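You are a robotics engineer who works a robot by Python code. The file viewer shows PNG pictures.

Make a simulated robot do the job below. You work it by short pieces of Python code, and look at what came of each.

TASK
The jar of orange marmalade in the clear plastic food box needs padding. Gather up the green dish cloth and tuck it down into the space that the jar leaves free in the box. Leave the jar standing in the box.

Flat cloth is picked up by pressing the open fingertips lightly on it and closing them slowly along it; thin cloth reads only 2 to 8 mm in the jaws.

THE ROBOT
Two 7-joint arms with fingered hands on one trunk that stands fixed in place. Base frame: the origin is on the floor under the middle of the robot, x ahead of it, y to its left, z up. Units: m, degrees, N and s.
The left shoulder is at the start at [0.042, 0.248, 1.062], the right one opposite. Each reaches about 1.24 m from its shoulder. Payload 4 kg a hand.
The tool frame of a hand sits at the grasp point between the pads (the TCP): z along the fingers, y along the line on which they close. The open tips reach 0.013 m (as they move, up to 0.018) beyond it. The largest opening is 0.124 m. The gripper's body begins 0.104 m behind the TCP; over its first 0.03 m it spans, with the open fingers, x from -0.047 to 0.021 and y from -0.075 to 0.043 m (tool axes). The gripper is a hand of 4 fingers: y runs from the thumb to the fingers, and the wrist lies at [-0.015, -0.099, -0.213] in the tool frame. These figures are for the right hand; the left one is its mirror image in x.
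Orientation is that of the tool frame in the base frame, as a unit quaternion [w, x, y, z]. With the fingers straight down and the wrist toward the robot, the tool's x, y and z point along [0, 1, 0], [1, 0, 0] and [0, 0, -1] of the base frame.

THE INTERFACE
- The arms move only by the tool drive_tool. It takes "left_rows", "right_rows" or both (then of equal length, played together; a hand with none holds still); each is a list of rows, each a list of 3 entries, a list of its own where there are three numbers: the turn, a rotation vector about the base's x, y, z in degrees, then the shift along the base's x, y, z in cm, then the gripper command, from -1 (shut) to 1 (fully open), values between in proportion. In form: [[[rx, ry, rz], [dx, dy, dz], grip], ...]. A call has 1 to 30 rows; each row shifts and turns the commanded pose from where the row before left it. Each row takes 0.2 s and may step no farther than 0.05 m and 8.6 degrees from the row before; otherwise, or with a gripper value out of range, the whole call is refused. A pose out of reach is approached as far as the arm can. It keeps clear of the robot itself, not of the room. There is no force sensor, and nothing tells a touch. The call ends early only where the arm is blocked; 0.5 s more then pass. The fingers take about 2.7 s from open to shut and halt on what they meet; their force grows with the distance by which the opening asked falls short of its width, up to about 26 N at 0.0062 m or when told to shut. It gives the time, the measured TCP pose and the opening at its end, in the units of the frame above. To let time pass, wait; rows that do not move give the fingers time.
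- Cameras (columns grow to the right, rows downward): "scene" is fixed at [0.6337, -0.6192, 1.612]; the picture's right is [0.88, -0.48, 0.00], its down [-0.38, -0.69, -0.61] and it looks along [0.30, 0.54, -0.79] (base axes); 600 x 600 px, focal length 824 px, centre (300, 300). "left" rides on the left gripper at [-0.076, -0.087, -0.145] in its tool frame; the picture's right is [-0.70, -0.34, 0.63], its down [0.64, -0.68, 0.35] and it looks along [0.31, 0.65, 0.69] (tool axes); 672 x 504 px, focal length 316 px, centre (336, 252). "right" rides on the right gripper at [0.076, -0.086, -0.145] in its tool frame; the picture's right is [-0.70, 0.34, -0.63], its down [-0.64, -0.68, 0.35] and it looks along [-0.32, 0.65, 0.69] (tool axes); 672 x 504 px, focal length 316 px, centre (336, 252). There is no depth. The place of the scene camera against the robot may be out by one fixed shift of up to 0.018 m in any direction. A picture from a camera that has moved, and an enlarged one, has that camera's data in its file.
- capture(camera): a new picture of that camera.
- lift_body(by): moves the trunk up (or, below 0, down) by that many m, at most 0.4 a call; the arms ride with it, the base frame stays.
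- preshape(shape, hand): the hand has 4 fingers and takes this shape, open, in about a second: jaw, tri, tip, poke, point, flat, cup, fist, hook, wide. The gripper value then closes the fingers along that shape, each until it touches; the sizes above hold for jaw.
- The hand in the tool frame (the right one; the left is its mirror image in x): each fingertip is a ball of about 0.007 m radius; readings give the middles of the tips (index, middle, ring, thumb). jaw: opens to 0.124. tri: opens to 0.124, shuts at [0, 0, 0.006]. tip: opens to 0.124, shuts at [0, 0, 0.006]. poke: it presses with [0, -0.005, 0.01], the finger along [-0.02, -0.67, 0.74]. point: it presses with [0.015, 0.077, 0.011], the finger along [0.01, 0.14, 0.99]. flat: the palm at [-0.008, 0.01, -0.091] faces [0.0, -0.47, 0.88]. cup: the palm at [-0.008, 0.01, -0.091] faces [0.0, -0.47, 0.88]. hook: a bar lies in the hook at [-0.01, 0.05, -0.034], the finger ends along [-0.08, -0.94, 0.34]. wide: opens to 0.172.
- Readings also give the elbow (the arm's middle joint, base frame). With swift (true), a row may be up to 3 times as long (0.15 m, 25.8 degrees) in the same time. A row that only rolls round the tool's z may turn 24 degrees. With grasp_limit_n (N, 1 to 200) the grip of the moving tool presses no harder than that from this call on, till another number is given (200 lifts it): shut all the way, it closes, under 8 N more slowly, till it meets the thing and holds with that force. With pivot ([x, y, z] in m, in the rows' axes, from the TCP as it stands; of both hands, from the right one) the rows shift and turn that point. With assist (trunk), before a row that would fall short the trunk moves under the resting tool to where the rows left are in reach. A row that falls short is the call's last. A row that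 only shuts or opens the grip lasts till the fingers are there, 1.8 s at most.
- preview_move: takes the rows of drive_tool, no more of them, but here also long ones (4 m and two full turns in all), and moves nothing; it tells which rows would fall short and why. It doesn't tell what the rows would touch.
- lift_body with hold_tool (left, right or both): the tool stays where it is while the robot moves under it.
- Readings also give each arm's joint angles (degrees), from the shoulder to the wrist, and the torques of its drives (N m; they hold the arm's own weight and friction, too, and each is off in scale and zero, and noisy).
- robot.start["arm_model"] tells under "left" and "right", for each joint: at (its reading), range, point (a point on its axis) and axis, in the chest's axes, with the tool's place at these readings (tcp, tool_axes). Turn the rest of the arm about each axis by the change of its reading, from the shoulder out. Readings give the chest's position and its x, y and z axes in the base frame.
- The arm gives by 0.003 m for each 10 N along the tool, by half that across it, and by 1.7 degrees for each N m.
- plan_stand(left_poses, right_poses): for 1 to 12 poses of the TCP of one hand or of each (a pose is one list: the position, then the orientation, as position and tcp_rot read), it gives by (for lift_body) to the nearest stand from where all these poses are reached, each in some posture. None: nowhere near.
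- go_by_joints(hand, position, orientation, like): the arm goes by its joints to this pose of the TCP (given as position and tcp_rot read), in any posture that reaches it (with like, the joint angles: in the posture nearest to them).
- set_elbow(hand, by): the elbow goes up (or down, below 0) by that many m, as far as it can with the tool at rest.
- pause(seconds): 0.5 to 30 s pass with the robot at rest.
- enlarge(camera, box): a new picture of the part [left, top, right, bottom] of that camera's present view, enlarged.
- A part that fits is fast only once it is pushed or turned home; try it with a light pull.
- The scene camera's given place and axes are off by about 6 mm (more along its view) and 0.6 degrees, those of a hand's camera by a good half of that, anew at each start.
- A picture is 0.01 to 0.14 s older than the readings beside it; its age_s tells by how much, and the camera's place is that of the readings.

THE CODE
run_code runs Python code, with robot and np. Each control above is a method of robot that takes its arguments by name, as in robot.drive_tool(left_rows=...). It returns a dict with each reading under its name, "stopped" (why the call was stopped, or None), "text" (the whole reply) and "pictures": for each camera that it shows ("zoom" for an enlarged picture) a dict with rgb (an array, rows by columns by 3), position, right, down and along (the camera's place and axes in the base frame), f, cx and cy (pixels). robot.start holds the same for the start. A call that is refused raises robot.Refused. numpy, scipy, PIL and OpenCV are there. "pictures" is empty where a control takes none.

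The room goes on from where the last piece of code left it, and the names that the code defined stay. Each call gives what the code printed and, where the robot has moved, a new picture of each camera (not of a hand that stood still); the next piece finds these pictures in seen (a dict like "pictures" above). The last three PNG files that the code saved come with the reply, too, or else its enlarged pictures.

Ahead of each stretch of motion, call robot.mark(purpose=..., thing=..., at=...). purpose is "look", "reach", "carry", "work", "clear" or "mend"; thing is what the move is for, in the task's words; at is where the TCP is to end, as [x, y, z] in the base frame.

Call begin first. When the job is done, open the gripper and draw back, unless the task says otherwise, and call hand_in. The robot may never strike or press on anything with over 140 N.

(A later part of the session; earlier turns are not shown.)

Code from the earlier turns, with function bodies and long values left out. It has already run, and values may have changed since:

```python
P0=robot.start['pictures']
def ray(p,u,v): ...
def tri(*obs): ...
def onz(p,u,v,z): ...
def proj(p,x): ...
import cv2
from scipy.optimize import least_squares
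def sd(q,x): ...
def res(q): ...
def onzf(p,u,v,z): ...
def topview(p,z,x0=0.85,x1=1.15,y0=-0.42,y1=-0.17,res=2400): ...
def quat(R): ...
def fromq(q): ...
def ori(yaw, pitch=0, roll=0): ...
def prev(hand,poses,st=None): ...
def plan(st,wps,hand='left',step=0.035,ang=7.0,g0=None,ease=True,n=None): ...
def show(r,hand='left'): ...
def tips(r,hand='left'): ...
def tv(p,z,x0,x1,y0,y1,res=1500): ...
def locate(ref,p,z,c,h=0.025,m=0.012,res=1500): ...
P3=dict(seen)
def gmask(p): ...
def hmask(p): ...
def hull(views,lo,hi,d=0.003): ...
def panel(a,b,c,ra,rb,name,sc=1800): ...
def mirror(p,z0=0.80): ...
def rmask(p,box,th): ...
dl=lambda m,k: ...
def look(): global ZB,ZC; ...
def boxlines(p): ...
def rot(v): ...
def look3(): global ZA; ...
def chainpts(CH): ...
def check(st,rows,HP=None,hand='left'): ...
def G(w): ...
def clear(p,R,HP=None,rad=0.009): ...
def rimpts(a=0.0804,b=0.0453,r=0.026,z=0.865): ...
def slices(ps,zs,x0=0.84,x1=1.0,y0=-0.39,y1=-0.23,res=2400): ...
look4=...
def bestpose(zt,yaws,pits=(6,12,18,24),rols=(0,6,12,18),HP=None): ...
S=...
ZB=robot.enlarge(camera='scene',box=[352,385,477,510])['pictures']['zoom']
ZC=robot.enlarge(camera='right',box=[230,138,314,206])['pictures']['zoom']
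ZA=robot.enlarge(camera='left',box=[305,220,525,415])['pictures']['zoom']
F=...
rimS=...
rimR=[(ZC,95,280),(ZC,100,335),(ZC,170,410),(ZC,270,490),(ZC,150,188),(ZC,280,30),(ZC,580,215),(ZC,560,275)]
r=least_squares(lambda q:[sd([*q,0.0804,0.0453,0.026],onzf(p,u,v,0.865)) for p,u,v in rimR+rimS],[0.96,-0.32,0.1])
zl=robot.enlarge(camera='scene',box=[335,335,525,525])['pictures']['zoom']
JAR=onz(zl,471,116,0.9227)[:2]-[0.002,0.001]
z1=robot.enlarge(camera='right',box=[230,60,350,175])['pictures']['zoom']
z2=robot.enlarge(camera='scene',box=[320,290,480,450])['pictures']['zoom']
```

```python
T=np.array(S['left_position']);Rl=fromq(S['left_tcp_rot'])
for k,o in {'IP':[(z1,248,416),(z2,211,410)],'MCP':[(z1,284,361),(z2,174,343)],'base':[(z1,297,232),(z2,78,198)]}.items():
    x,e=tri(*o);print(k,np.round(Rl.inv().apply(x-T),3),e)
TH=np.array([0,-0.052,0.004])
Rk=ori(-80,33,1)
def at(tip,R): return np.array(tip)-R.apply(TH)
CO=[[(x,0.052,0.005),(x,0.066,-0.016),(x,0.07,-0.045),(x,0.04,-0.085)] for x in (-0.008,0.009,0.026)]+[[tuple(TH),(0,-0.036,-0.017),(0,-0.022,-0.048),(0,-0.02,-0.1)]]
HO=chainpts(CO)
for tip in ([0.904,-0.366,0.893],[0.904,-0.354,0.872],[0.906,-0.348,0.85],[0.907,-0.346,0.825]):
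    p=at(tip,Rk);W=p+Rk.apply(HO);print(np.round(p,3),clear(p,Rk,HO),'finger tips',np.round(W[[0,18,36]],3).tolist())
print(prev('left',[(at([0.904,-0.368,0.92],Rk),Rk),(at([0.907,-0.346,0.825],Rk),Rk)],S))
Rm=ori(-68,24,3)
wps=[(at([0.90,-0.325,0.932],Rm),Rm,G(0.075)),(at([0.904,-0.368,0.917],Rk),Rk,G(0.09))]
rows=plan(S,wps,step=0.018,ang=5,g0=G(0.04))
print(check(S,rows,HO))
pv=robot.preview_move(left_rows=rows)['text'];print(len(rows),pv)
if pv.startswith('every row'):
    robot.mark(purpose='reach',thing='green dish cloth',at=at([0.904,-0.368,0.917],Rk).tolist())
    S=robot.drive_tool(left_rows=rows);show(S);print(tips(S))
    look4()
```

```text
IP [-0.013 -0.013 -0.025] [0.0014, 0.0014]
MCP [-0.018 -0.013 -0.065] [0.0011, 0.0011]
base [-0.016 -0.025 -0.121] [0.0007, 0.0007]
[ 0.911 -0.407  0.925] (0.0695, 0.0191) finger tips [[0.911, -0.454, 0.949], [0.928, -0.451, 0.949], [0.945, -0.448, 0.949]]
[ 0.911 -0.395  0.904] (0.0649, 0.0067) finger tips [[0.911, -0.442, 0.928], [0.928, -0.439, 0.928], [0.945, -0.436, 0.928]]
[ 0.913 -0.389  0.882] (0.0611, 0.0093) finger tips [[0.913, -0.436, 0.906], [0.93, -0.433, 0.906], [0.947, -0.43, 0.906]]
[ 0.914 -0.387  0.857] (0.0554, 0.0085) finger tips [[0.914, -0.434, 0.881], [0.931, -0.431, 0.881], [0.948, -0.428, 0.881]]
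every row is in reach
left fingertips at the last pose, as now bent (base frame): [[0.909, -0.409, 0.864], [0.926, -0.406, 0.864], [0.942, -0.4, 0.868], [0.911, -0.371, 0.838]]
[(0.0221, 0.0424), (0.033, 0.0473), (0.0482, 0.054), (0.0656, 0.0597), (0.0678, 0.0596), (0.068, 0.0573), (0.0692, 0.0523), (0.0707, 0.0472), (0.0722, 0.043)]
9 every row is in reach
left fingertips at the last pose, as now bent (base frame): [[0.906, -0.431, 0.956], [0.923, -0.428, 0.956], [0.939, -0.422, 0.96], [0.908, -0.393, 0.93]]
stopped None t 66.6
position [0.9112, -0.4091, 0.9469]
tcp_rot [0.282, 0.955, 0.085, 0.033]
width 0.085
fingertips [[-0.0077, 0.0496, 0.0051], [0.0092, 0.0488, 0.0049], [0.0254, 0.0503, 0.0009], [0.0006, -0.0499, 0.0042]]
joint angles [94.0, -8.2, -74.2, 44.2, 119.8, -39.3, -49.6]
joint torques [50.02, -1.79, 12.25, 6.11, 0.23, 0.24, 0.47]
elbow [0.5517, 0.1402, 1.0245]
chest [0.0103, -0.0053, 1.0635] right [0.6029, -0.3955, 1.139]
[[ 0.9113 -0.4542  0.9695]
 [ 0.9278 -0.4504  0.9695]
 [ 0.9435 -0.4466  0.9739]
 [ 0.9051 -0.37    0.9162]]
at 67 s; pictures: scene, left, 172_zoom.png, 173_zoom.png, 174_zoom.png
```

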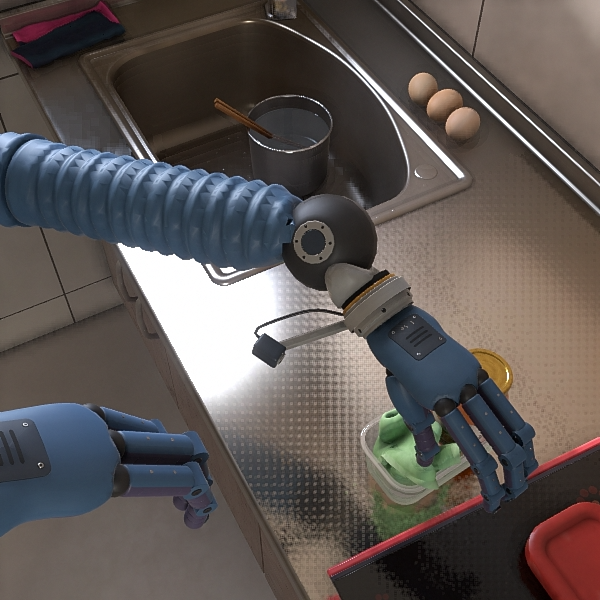

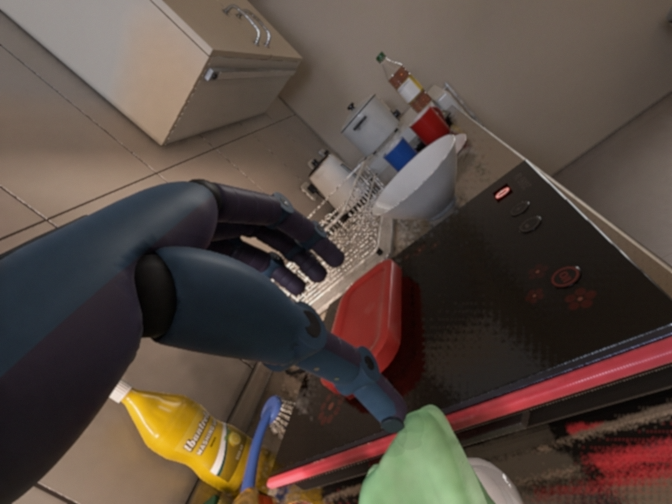

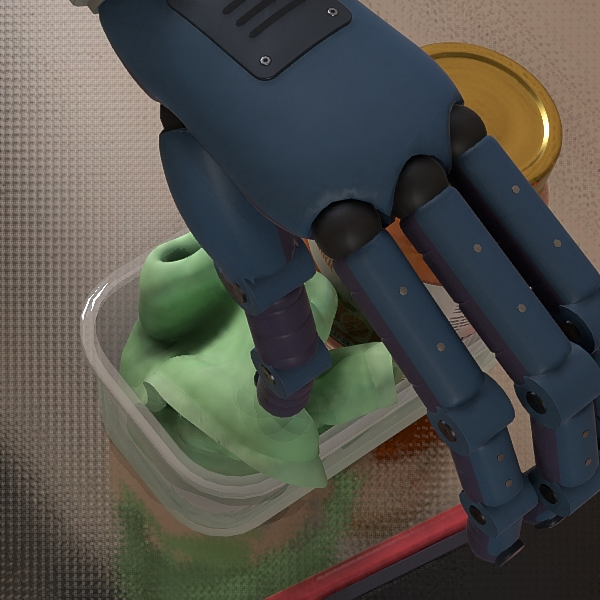

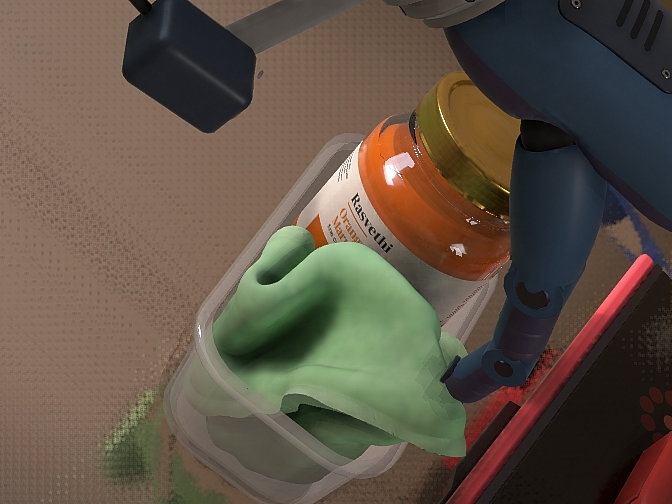

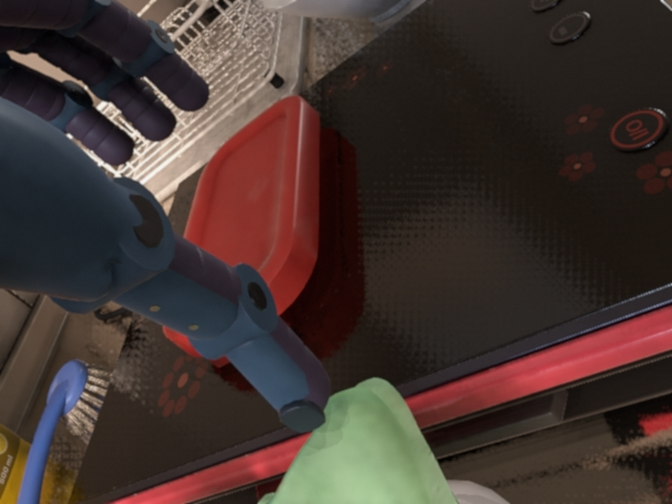

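```python
x,e=tri((ZB,283,397),(ZC,463,386));print('thumb seen',x,e,'read',tips(S)[3])
print('IP seen',tri((ZB,268,378),(ZC,506,368)),'tip',tri((ZB,325,486),(ZC,464,455)))
TH=np.array([0.0005,-0.050,0.0042])
off=x-tips(S)[3];print(off)
if np.linalg.norm(off[:2])<0.007:
    o=np.array([off[0],off[1],0])*0.7
    path=[[0.904,-0.368,0.895],[0.904,-0.355,0.873],[0.906,-0.349,0.85],[0.907,-0.347,0.826]]
    wps=[(at(np.array(t)-o,Rk),Rk,G(0.09)) for t in path]
    rows=plan(S,wps,step=0.008,ang=3)
    pv=robot.preview_move(left_rows=rows)['text'];print(len(rows),pv)
    if pv.startswith('every row'):
        robot.mark(purpose='work',thing='green dish cloth',at=wps[-1][0].tolist())
        S=robot.drive_tool(left_rows=rows);show(S);print(tips(S))
        look4()
```

```text
thumb seen [ 0.9006 -0.3703  0.9236] [0.0017, 0.0017] read [ 0.9051 -0.37    0.9162]
IP seen (array([ 0.8887, -0.3741,  0.954 ]), [0.0011, 0.0011]) tip (array([ 0.9063, -0.39  ,  0.8934]), [0.0024, 0.0024])
[-0.0045 -0.0003  0.0074]
15 every row is in reach
left fingertips at the last pose, as now bent (base frame): [[0.916, -0.43, 0.88], [0.933, -0.428, 0.881], [0.949, -0.422, 0.884], [0.909, -0.346, 0.827]]
stopped None t 70.1
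position [0.9163, -0.3864, 0.8624]
tcp_rot [0.277, 0.956, 0.086, 0.034]
width 0.0897
fingertips [[-0.0081, 0.052, 0.005], [0.0088, 0.0523, 0.0052], [0.0259, 0.0534, 0.0012], [-0.0002, -0.0503, 0.0065]]
joint angles [90.6, -5.7, -81.2, 45.0, 129.2, -35.5, -58.1]
joint torques [43.53, -2.93, 6.86, 3.83, -0.6, -0.69, 0.42]
elbow [0.5517, 0.1644, 0.9954]
chest [0.0079, -0.0046, 1.0658] right [0.6025, -0.3956, 1.1387]
[[ 0.9165 -0.4338  0.8859]
 [ 0.9332 -0.431   0.8862]
 [ 0.9497 -0.4267  0.8905]
 [ 0.9095 -0.348   0.83  ]]
at 70 s; pictures: scene, left, 178_zoom.png, 179_zoom.png, 180_zoom.png
```

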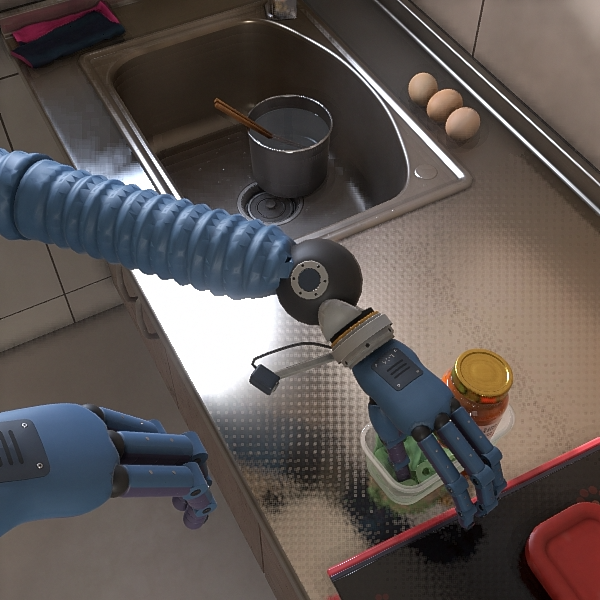

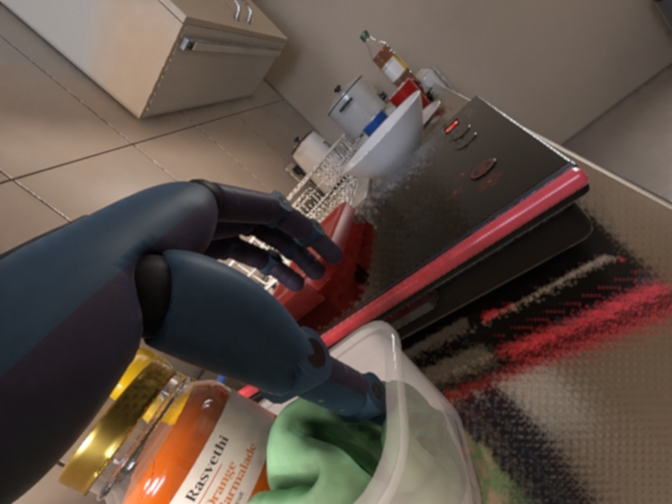

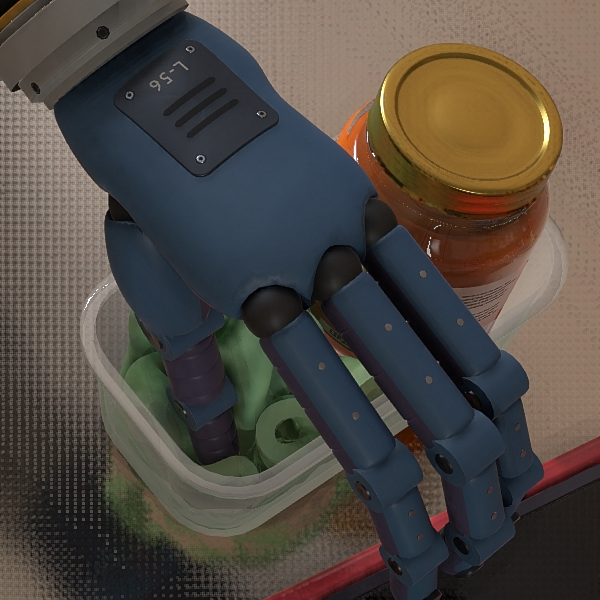

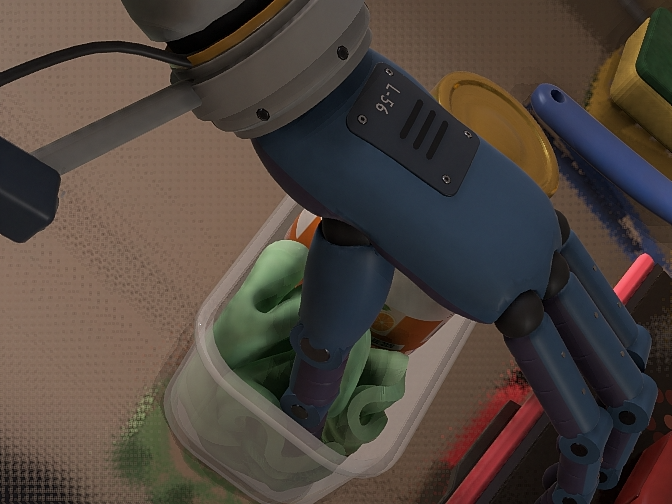

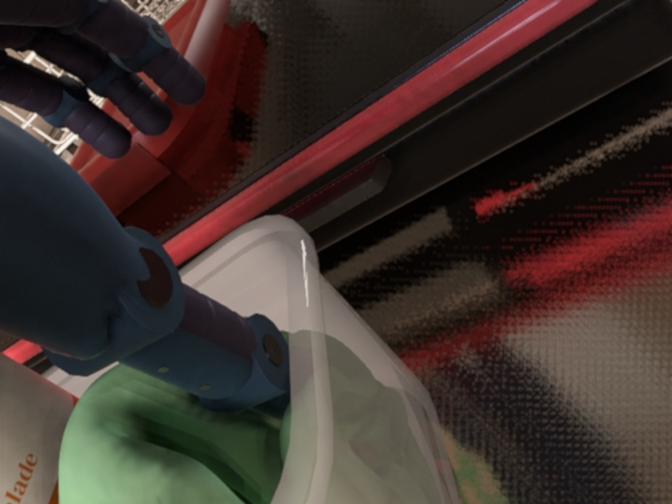

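```python
t0=tips(S)[3]
wps=[(at([0.909,-0.347,0.85],Rk),Rk,G(0.09)),(at([0.908,-0.345,0.885],Rk),Rk,G(0.09)),(at([0.91,-0.34,0.925],Rk),Rk,G(0.09))]
rows=plan(S,wps,step=0.007,ang=3)
robot.mark(purpose='clear',thing='green dish cloth',at=wps[-1][0].tolist())
S=robot.drive_tool(left_rows=rows);show(S);print(tips(S))
look4()
```

```text
stopped None t 74.2
position [0.9149, -0.377, 0.9513]
tcp_rot [0.285, 0.954, 0.085, 0.033]
width 0.0897
fingertips [[-0.0081, 0.052, 0.005], [0.0088, 0.0523, 0.0052], [0.0259, 0.0534, 0.0012], [0.0008, -0.054, 0.0074]]
joint angles [96.2, -4.0, -80.4, 47.9, 128.6, -36.8, -51.9]
joint torques [51.35, -0.56, 14.53, 3.97, 0.28, 0.01, 0.49]
elbow [0.5576, 0.1779, 1.0414]
chest [0.0085, -0.0032, 1.0645] right [0.6028, -0.3956, 1.1388]
[[ 0.9149 -0.424   0.9756]
 [ 0.9316 -0.4213  0.9758]
 [ 0.9482 -0.4169  0.98  ]
 [ 0.9088 -0.3364  0.9155]]
at 74 s; pictures: scene, left, 183_zoom.png, 184_zoom.png, 185_zoom.png
```

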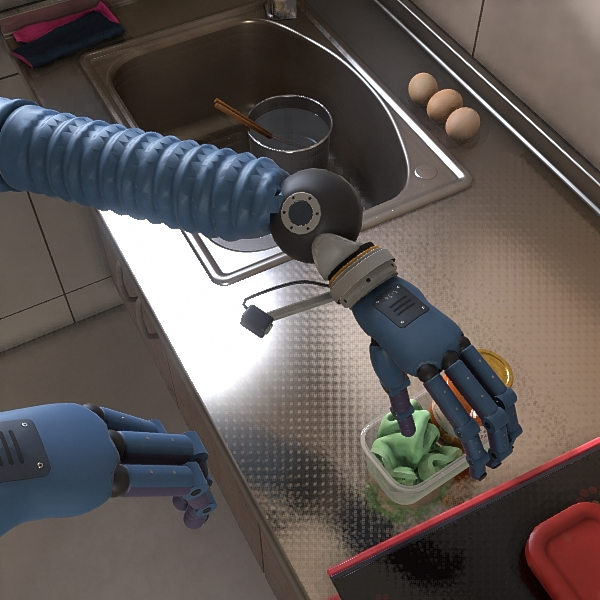

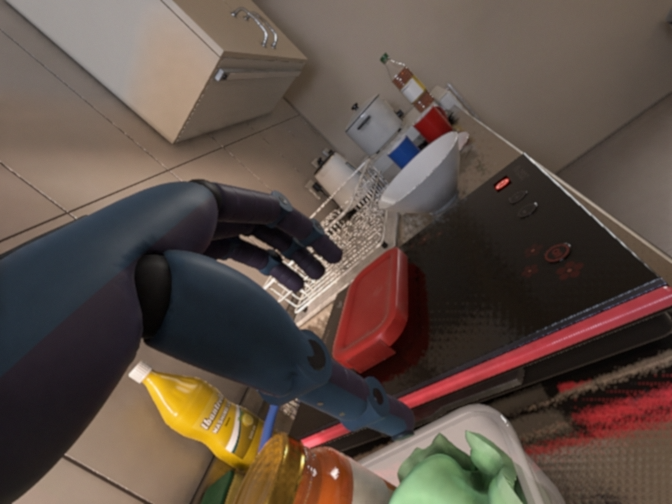

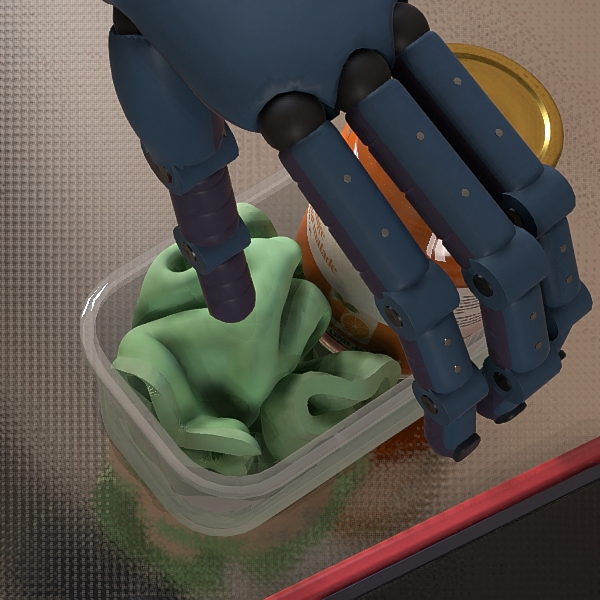

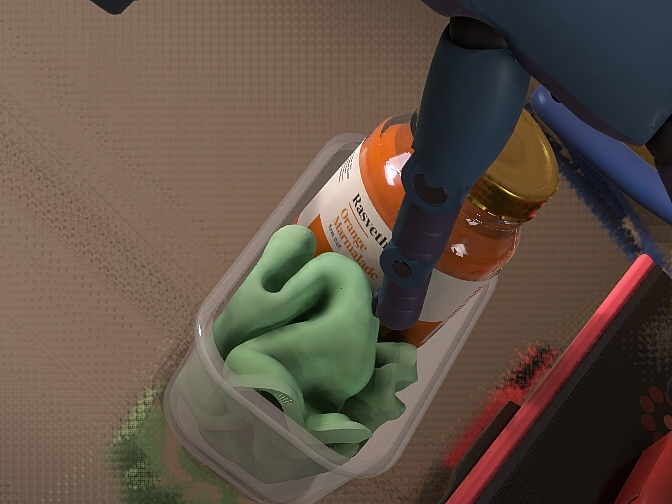

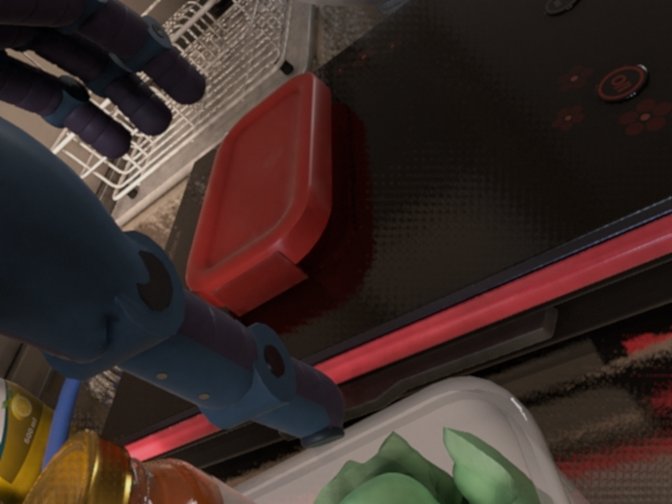

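```python
ZB=robot.enlarge(camera='scene',box=[355,385,475,505])['pictures']['zoom']
ZC=robot.enlarge(camera='right',box=[230,138,314,206])['pictures']['zoom']
```

```text
at 74 s; pictures: 187_zoom.png, 188_zoom.png
```

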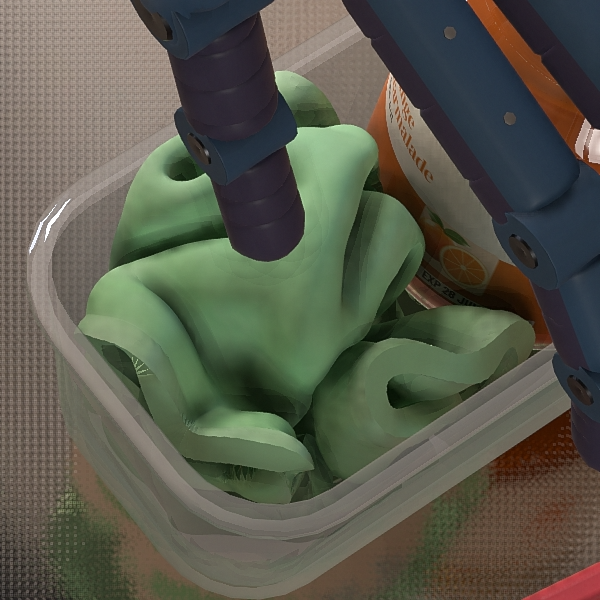

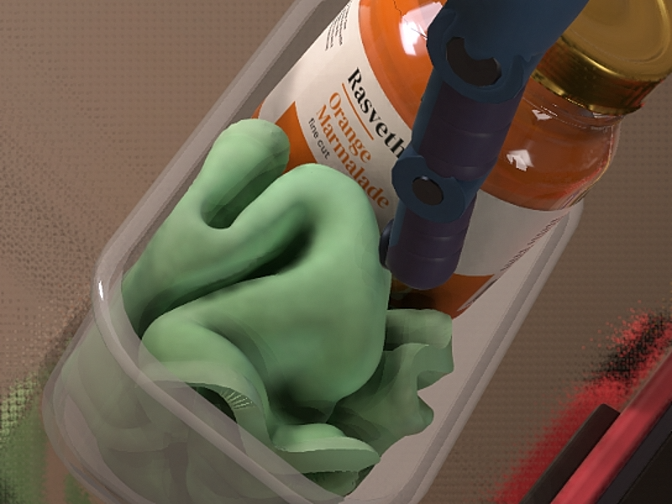

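```python
F={'tip':[(ZB,312,465),(ZC,380,458)],'hem stitch':[(ZB,142,366),(ZC,238,401)],'loop hole':[(ZB,170,172),(ZC,210,222)],'far left':[(ZB,300,85),(ZC,255,130)],'crest':[(ZB,352,140),(ZC,335,180)],'crest2':[(ZB,310,130),(ZC,305,170)],'tube far':[(ZB,532,325),(ZC,451,320)],'near bump':[(ZB,110,285),(ZC,160,330)],'dent':[(ZB,240,375),(ZC,300,390)],'right fold':[(ZB,365,330),(ZC,385,345)]}
for k,o in F.items():
    x,e=tri(*o);print(k,x,e)
# plane sweep for a coarse height map
def nrm(p):
    g=p['rgb'][...,1].astype('f4');return np.log(cv2.GaussianBlur(g,(0,0),2)+5)
def tvi(p,img,z,res=1000):
    xs=np.arange(0.99,0.87,-1/res);ys=np.arange(-0.27,-0.385,-1/res)
    X,Y=np.meshgrid(xs,ys,indexing='ij');R=np.stack([X,Y,np.full_like(X,z)],-1)-np.array(p['position'])
    zz=R@np.array(p['along']);U=p['cx']+p['f']*(R@np.array(p['right']))/zz;V=p['cy']+p['f']*(R@np.array(p['down']))/zz
    return cv2.remap(img,U.astype('f4'),V.astype('f4'),cv2.INTER_LINEAR)
slices([ZB,ZC,ZC],[0.865,0.875,0.885,0.895],y0=-0.40,y1=-0.24)
```

```text
tip [ 0.9057 -0.362   0.8673] [0.0017, 0.0017]
hem stitch [ 0.887  -0.3291  0.8696] [0.002, 0.002]
loop hole [ 0.9121 -0.2988  0.8797] [0.0016, 0.0016]
far left [ 0.9491 -0.2917  0.8745] [0.001, 0.001]
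crest [ 0.9468 -0.3121  0.8836] [0.0017, 0.0017]
crest2 [ 0.9405 -0.3061  0.8846] [0.0012, 0.0012]
tube far [ 0.9647 -0.3552  0.8598] [0.0017, 0.0017]
near bump [ 0.8945 -0.3066  0.8607] [0.0015, 0.0015]
dent [ 0.9046 -0.3384  0.8667] [0.0013, 0.0013]
right fold [ 0.9285 -0.3455  0.8736] [0.0022, 0.0022]
at 74 s; pictures: sl.png
```

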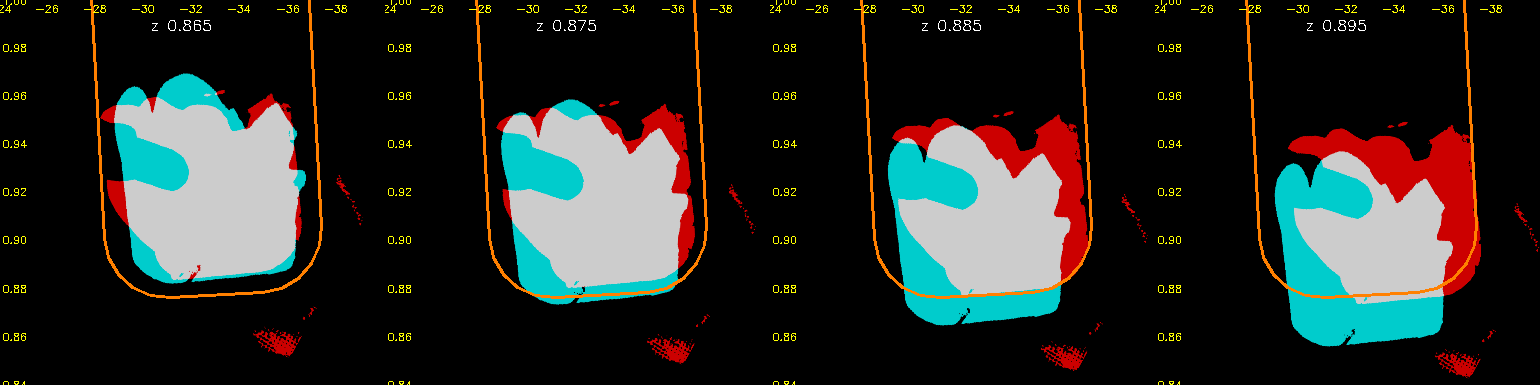

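```python
TH=np.array([0.0005,-0.052,0.006])
palm=np.array([(x,y,-0.091+(y-0.01)*0.53-0.009) for x in np.linspace(-0.015,0.038,5) for y in np.linspace(-0.038,0.035,6)])
meta=np.array([(dx-0.004,-0.02+dy,z) for z in np.linspace(-0.06,-0.11,5) for dx,dy in ((0.01,0),(-0.01,0),(0,0.01),(0,-0.012))])
HO2=np.vstack([HO,palm,meta])
path=[[0.934,-0.31,0.90],[0.94,-0.31,0.875],[0.949,-0.309,0.85],[0.952,-0.309,0.828]]
for yaw in (-80,-90,-70):
  for rol in (8,15,22):
    R=ori(yaw,33,rol);print(yaw,rol,[clear(at(t,R),R,HO2) for t in path],prev('left',[(at(t,R),R) for t in path],S).split('\n')[0])
```

```text
-80 8 [(0.0299, 0.0333), (0.0239, 0.0155), (0.0151, 0.0106), (0.0122, 0.0084)] every row is in reach
-80 15 [(0.0301, 0.0333), (0.0241, 0.0156), (0.0153, 0.0107), (0.0124, 0.0084)] every row is in reach
-80 22 [(0.0303, 0.0333), (0.0243, 0.0156), (0.0155, 0.0108), (0.0126, 0.0085)] every row is in reach
-90 8 [(0.0298, 0.0333), (0.0238, 0.0154), (0.015, 0.0105), (0.012, 0.0082)] every row is in reach
-90 15 [(0.03, 0.0332), (0.024, 0.0154), (0.0152, 0.0105), (0.0123, 0.0083)] every row is in reach
-90 22 [(0.0302, 0.0332), (0.0242, 0.0154), (0.0154, 0.0106), (0.0125, 0.0083)] every row is in reach
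-70 8 [(0.03, 0.0334), (0.024, 0.0157), (0.0153, 0.0108), (0.0123, 0.0085)] every row is in reach
-70 15 [(0.0302, 0.0334), (0.0242, 0.0157), (0.0154, 0.0109), (0.0125, 0.0086)] every row is in reach
-70 22 [(0.0304, 0.0334), (0.0244, 0.0158), (0.0156, 0.011), (0.0126, 0.0088)] every row is in reach
at 74 s; pictures: scene
```

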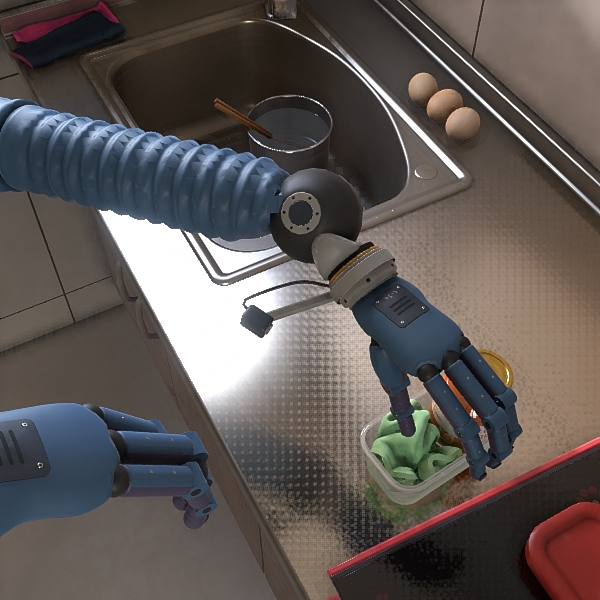

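```python
Rk2=ori(-80,33,14)
path=[[0.932,-0.313,0.908],[0.938,-0.309,0.885],[0.949,-0.309,0.855],[0.953,-0.309,0.829]]
wps=[(at(t,Rk2),Rk2,G(0.09)) for t in path]
rows=plan(S,wps,step=0.009,ang=3.5)
ck=check(S,rows,HO2);print(ck)
pv=robot.preview_move(left_rows=rows)['text'];print(len(rows),pv)
if pv.startswith('every row') and np.min(ck)>0.005:
    robot.mark(purpose='work',thing='green dish cloth',at=wps[-1][0].tolist())
    S=robot.drive_tool(left_rows=rows);show(S);print(tips(S))
    look4()
```

```text
[(0.0551, 0.0521), (0.0507, 0.0535), (0.0459, 0.0538), (0.0407, 0.0495), (0.0356, 0.0447), (0.0314, 0.0393), (0.0285, 0.0301), (0.0262, 0.0208), (0.0226, 0.0148), (0.0187, 0.0121), (0.0159, 0.0115), (0.0142, 0.0107), (0.013, 0.0101), (0.0122, 0.0095), (0.0117, 0.009), (0.0114, 0.0086)]
16 every row is in reach
left fingertips at the last pose, as now bent (base frame): [[0.961, -0.398, 0.885], [0.977, -0.393, 0.888], [0.991, -0.387, 0.895], [0.953, -0.309, 0.827]]
stopped None t 77.9
position [0.9596, -0.3502, 0.8645]
tcp_rot [0.269, 0.946, 0.117, 0.139]
width 0.0904
fingertips [[-0.0081, 0.052, 0.005], [0.0088, 0.0523, 0.0052], [0.0259, 0.0534, 0.0012], [0.0002, -0.0515, 0.0073]]
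joint angles [92.6, -1.7, -85.7, 50.3, 123.2, -24.3, -56.2]
joint torques [46.81, 1.29, 11.27, 2.42, -0.31, -0.39, 0.39]
elbow [0.56, 0.1961, 1.0035]
chest [0.0088, -0.0045, 1.0639] right [0.6026, -0.3956, 1.1388]
[[ 0.9613 -0.398   0.8869]
 [ 0.9772 -0.3934  0.8903]
 [ 0.992  -0.3873  0.8976]
 [ 0.9546 -0.311   0.8307]]
at 78 s; pictures: scene, left, 201_zoom.png, 202_zoom.png, 203_zoom.png
```

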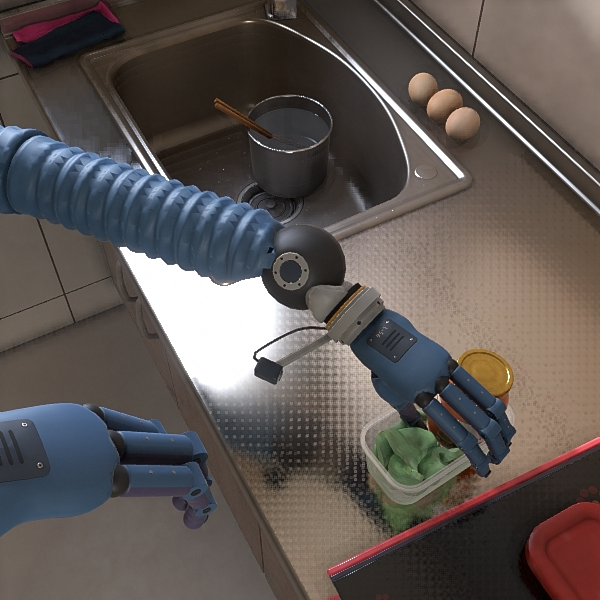

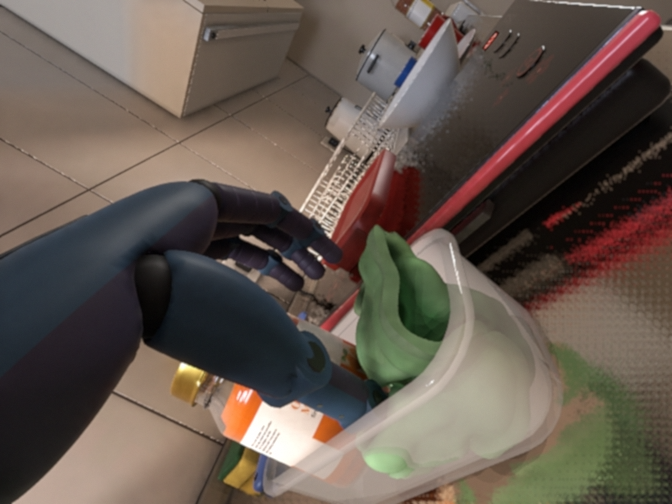

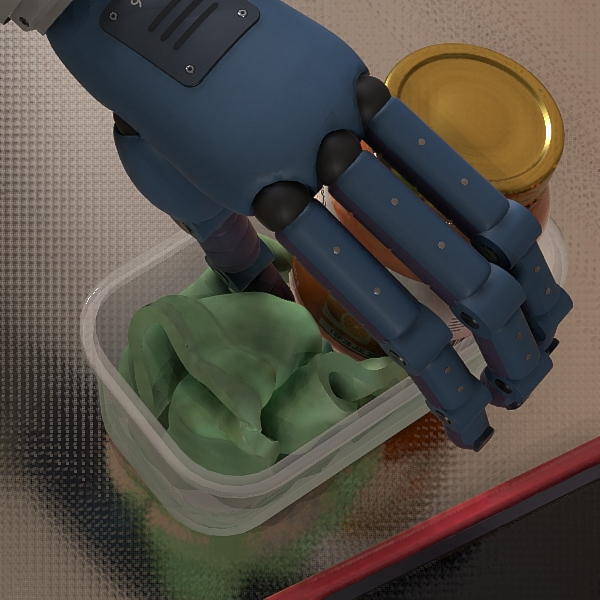

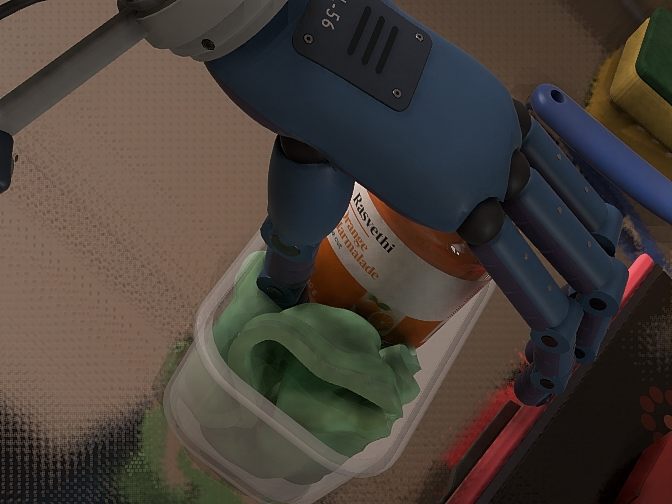

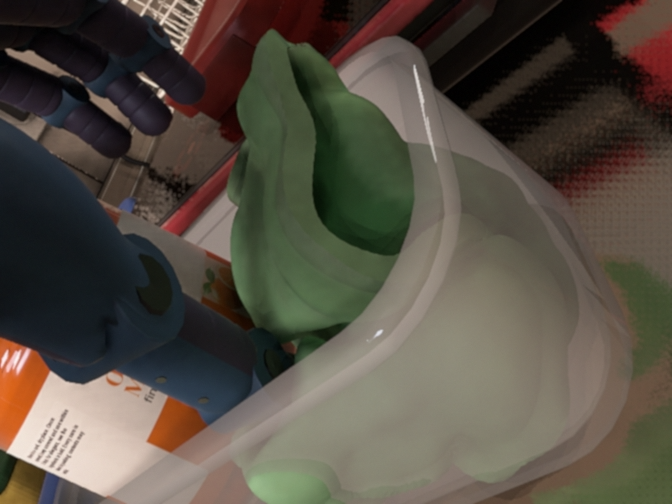

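```python
path=[[0.952,-0.309,0.855],[0.948,-0.311,0.885],[0.935,-0.322,0.918]]
wps=[(at(t,Rk2),Rk2,G(0.09)) for t in path]
rows=plan(S,wps,step=0.008,ang=3.5)
robot.mark(purpose='clear',thing='green dish cloth',at=wps[-1][0].tolist())
S=robot.drive_tool(left_rows=rows);show(S);print(tips(S))
ZB=robot.enlarge(camera='scene',box=[355,385,475,505])['pictures']['zoom']
ZC=robot.enlarge(camera='right',box=[230,138,314,206])['pictures']['zoom']
```

```text
stopped None t 81.0
position [0.9387, -0.3624, 0.9483]
tcp_rot [0.274, 0.943, 0.12, 0.143]
width 0.0904
fingertips [[-0.0081, 0.052, 0.005], [0.0088, 0.0523, 0.0052], [0.0259, 0.0534, 0.0012], [0.0003, -0.0528, 0.0057]]
joint angles [98.8, -0.5, -88.5, 55.3, 120.1, -22.7, -45.3]
joint torques [50.81, 1.03, 16.02, 1.64, -0.02, 0.2, 0.45]
elbow [0.5608, 0.2064, 1.0649]
chest [0.0082, -0.0037, 1.0682] right [0.6027, -0.3956, 1.1389]
[[ 0.9405 -0.41    0.9713]
 [ 0.9564 -0.4052  0.9747]
 [ 0.9711 -0.3989  0.9821]
 [ 0.9331 -0.3217  0.9146]]
at 81 s; pictures: scene, left, 206_zoom.png, 207_zoom.png
```

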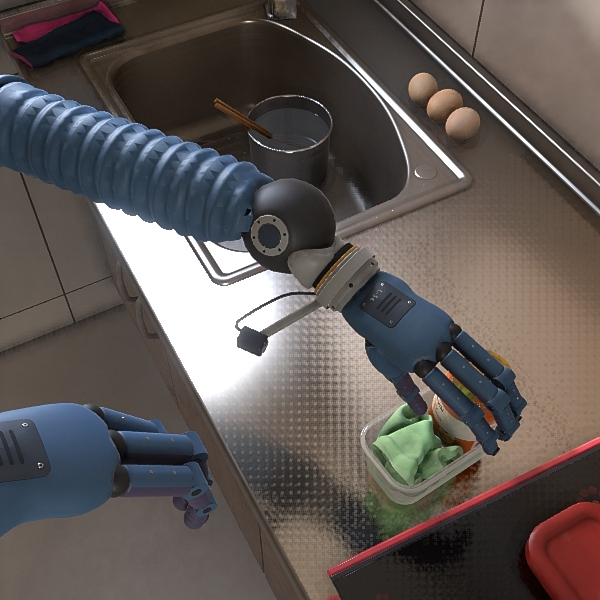

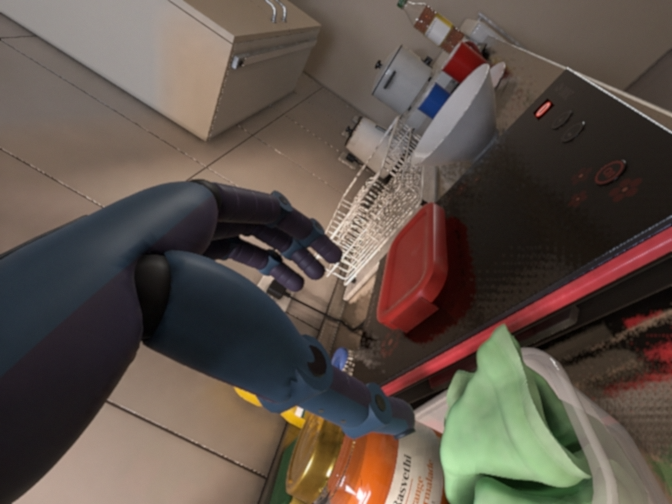

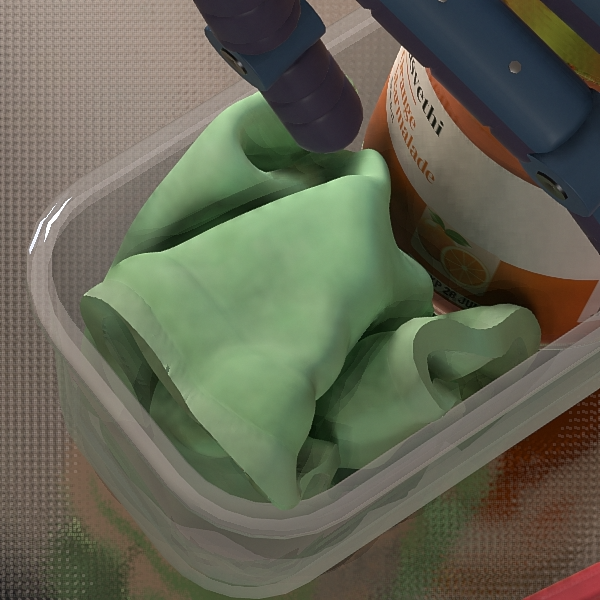

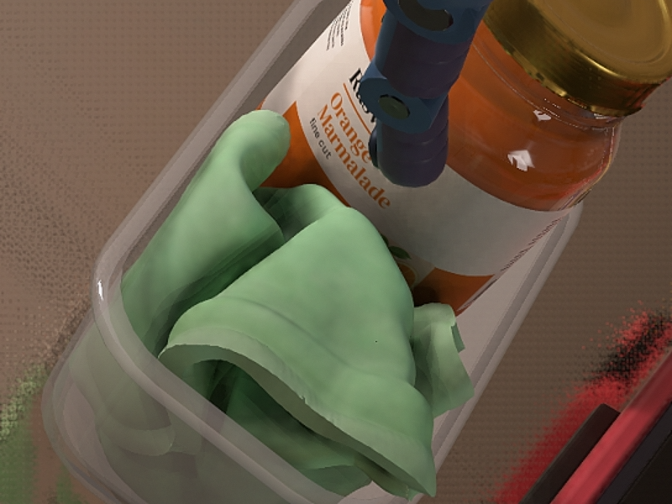

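```python
PL=seen['left']
F={'tip':[(ZB,287,505),(ZC,432,492),(PL,504,326)],'hem stitch':[(ZB,167,370),(ZC,298,396)],'hem left':[(ZB,83,297),(ZC,160,355)],'far left':[(ZB,270,95),(ZC,255,115)],'crest':[(ZB,368,180),(ZC,345,210)],'tube far':[(ZB,535,315),(ZC,455,310)],'right fold':[(ZB,345,355),(ZC,415,345)],'bump':[(ZB,255,375),(ZC,385,390)]}
for k,o in F.items():
    x,e=tri(*o);print(k,x,e)
rimS=[(ZB,100,168),(ZB,48,213),(ZB,28,265),(ZB,55,340),(ZB,140,458),(ZB,195,518),(ZB,258,536),(ZB,320,524),(ZB,480,437),(ZB,590,372)]
rimR=[(ZC,93,280),(ZC,100,335),(ZC,170,410),(ZC,270,490),(ZC,150,188),(ZC,280,30),(ZC,583,215),(ZC,560,280)]
r=least_squares(lambda q:[sd([*q,0.0804,0.0453,0.026],onzf(p,u,v,0.865)) for p,u,v in rimR+rimS],[0.96,-0.32,0.1]);print(r.x)
```

```text
tip [ 0.8919 -0.3728  0.8839] [0.0018, 0.0025, 0.0011]
hem stitch [ 0.8858 -0.3379  0.8852] [0.0016, 0.0016]
hem left [ 0.8856 -0.3096  0.8657] [0.0028, 0.0028]
far left [ 0.9402 -0.2921  0.8838] [0.0017, 0.0017]
crest [ 0.947  -0.3187  0.8782] [0.0013, 0.0013]
tube far [ 0.9656 -0.3544  0.8623] [0.0016, 0.0016]
right fold [ 0.9179 -0.3514  0.8885] [0.0003, 0.0003]
bump [ 0.8966 -0.3507  0.8947] [0.0017, 0.0017]
[ 0.95755828 -0.32588673  0.04231376]
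at 81 s; pictures: none, as the robot has not moved
```

```python
BOX=[*r.x,0.0804,0.0453,0.026]
Rm=ori(-80,33,6)
path=[([0.908,-0.35,0.918],Rm),([0.901,-0.359,0.898],Rk),([0.904,-0.353,0.873],Rk),([0.908,-0.349,0.85],Rk),([0.909,-0.347,0.825],Rk)]
wps=[(at(t,R),R,G(0.09)) for t,R in path]
rows=plan(S,wps,step=0.009,ang=3.5)
ck=check(S,rows,HO2);print(ck)
pv=robot.preview_move(left_rows=rows)['text'];print(len(rows),pv)
if pv.startswith('every row') and np.min(ck)>0.004:
    robot.mark(purpose='work',thing='green dish cloth',at=wps[-1][0].tolist())
    S=robot.drive_tool(left_rows=rows);show(S);print(tips(S))
    look4()
```

```text
[(0.0377, 0.0555), (0.042, 0.0557), (0.0468, 0.0539), (0.0521, 0.0521), (0.0576, 0.0503), (0.0627, 0.0487), (0.0668, 0.0426), (0.0695, 0.0303), (0.0691, 0.0204), (0.0667, 0.0127), (0.0644, 0.0085), (0.062, 0.0085), (0.0558, 0.0088), (0.0497, 0.0088), (0.0448, 0.0087), (0.0408, 0.0086), (0.0376, 0.0083), (0.035, 0.008)]
18 every row is in reach
left fingertips at the last pose, as now bent (base frame): [[0.916, -0.434, 0.882], [0.933, -0.431, 0.883], [0.949, -0.427, 0.887], [0.909, -0.346, 0.825]]
stopped None t 85.1
position [0.9146, -0.3858, 0.8611]
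tcp_rot [0.28, 0.956, 0.084, 0.034]
width 0.0896
fingertips [[-0.0081, 0.052, 0.005], [0.0088, 0.0523, 0.0052], [0.0259, 0.0534, 0.0012], [-0.0006, -0.0489, 0.0075]]
joint angles [89.8, -5.9, -79.5, 44.9, 127.2, -36.1, -57.8]
joint torques [45.65, -3.83, 7.96, 4.57, -0.26, -0.57, 0.48]
elbow [0.5487, 0.1573, 0.9906]
chest [0.008, -0.0042, 1.0668] right [0.6025, -0.3954, 1.1389]
[[ 0.9146 -0.433   0.8849]
 [ 0.9312 -0.4303  0.8852]
 [ 0.9478 -0.4261  0.8894]
 [ 0.9079 -0.3493  0.8283]]
at 85 s; pictures: scene, left, 211_zoom.png, 212_zoom.png, 213_zoom.png
```

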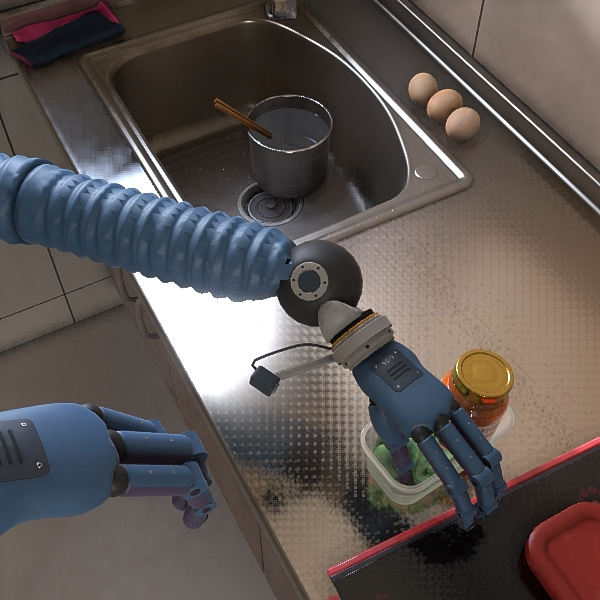

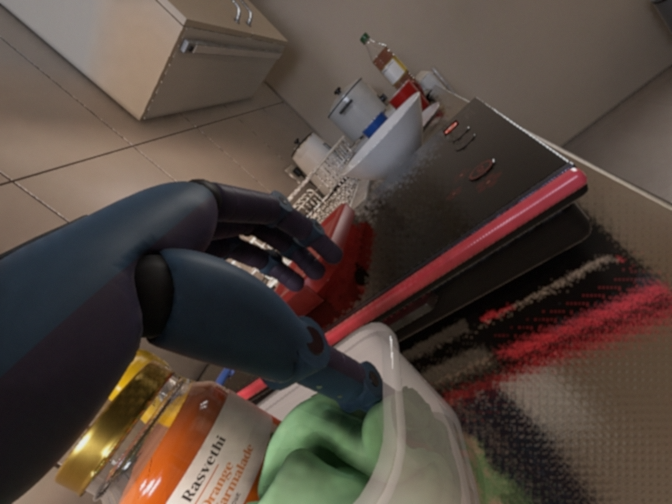

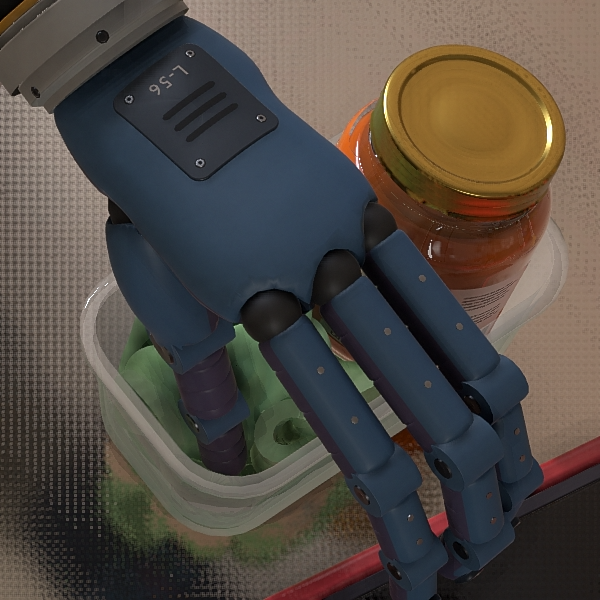

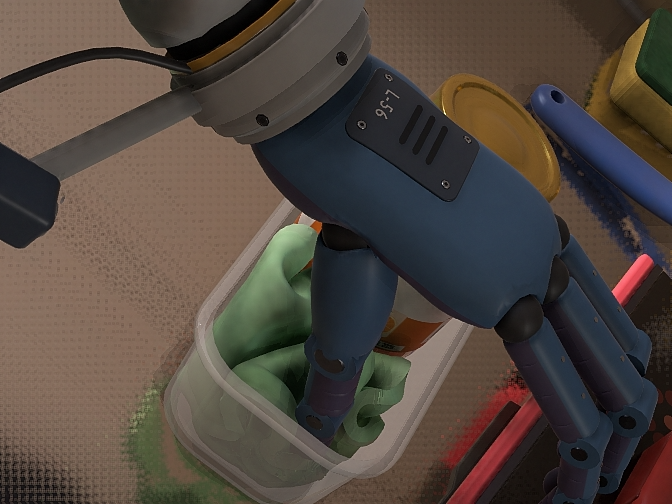

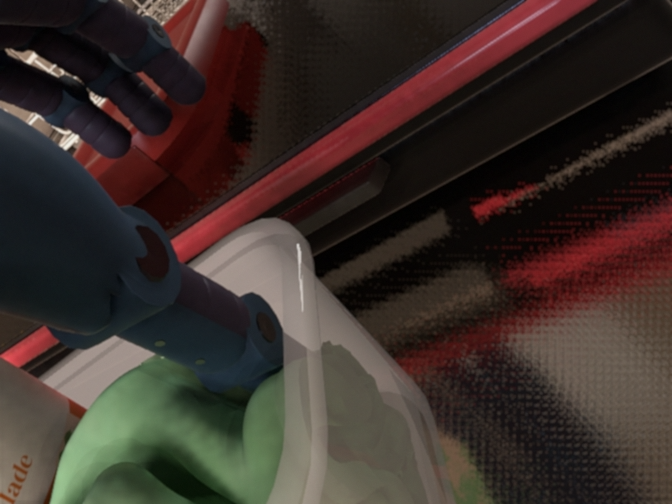

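```python
path=[[0.906,-0.351,0.85],[0.904,-0.351,0.885],[0.905,-0.342,0.925]]
wps=[(at(t,Rk),Rk,G(0.09)) for t in path]
rows=plan(S,wps,step=0.007,ang=3);print(np.min(check(S,rows,HO2),0))
robot.mark(purpose='clear',thing='green dish cloth',at=wps[-1][0].tolist())
S=robot.drive_tool(left_rows=rows);show(S);print(tips(S))
ZB=robot.enlarge(camera='scene',box=[355,385,475,505])['pictures']['zoom']
ZC=robot.enlarge(camera='right',box=[230,138,314,206])['pictures']['zoom']
```

```text
[0.0398 0.0069]
stopped None t 88.8
position [0.913, -0.3841, 0.9548]
tcp_rot [0.284, 0.955, 0.085, 0.03]
width 0.0897
fingertips [[-0.0081, 0.052, 0.005], [0.0088, 0.0523, 0.0052], [0.0259, 0.0534, 0.0012], [0.0, -0.054, 0.0062]]
joint angles [96.7, -4.5, -80.7, 47.4, 129.0, -37.1, -51.5]
joint torques [50.75, 0.3, 13.68, 3.5, 0.23, -0.01, 0.51]
elbow [0.5586, 0.1724, 1.048]
chest [0.0078, -0.0047, 1.0657] right [0.6028, -0.3956, 1.1388]
[[ 0.9131 -0.4311  0.979 ]
 [ 0.9298 -0.4284  0.9791]
 [ 0.9464 -0.4241  0.9832]
 [ 0.9058 -0.3429  0.9201]]
at 89 s; pictures: scene, left, 216_zoom.png, 217_zoom.png
```

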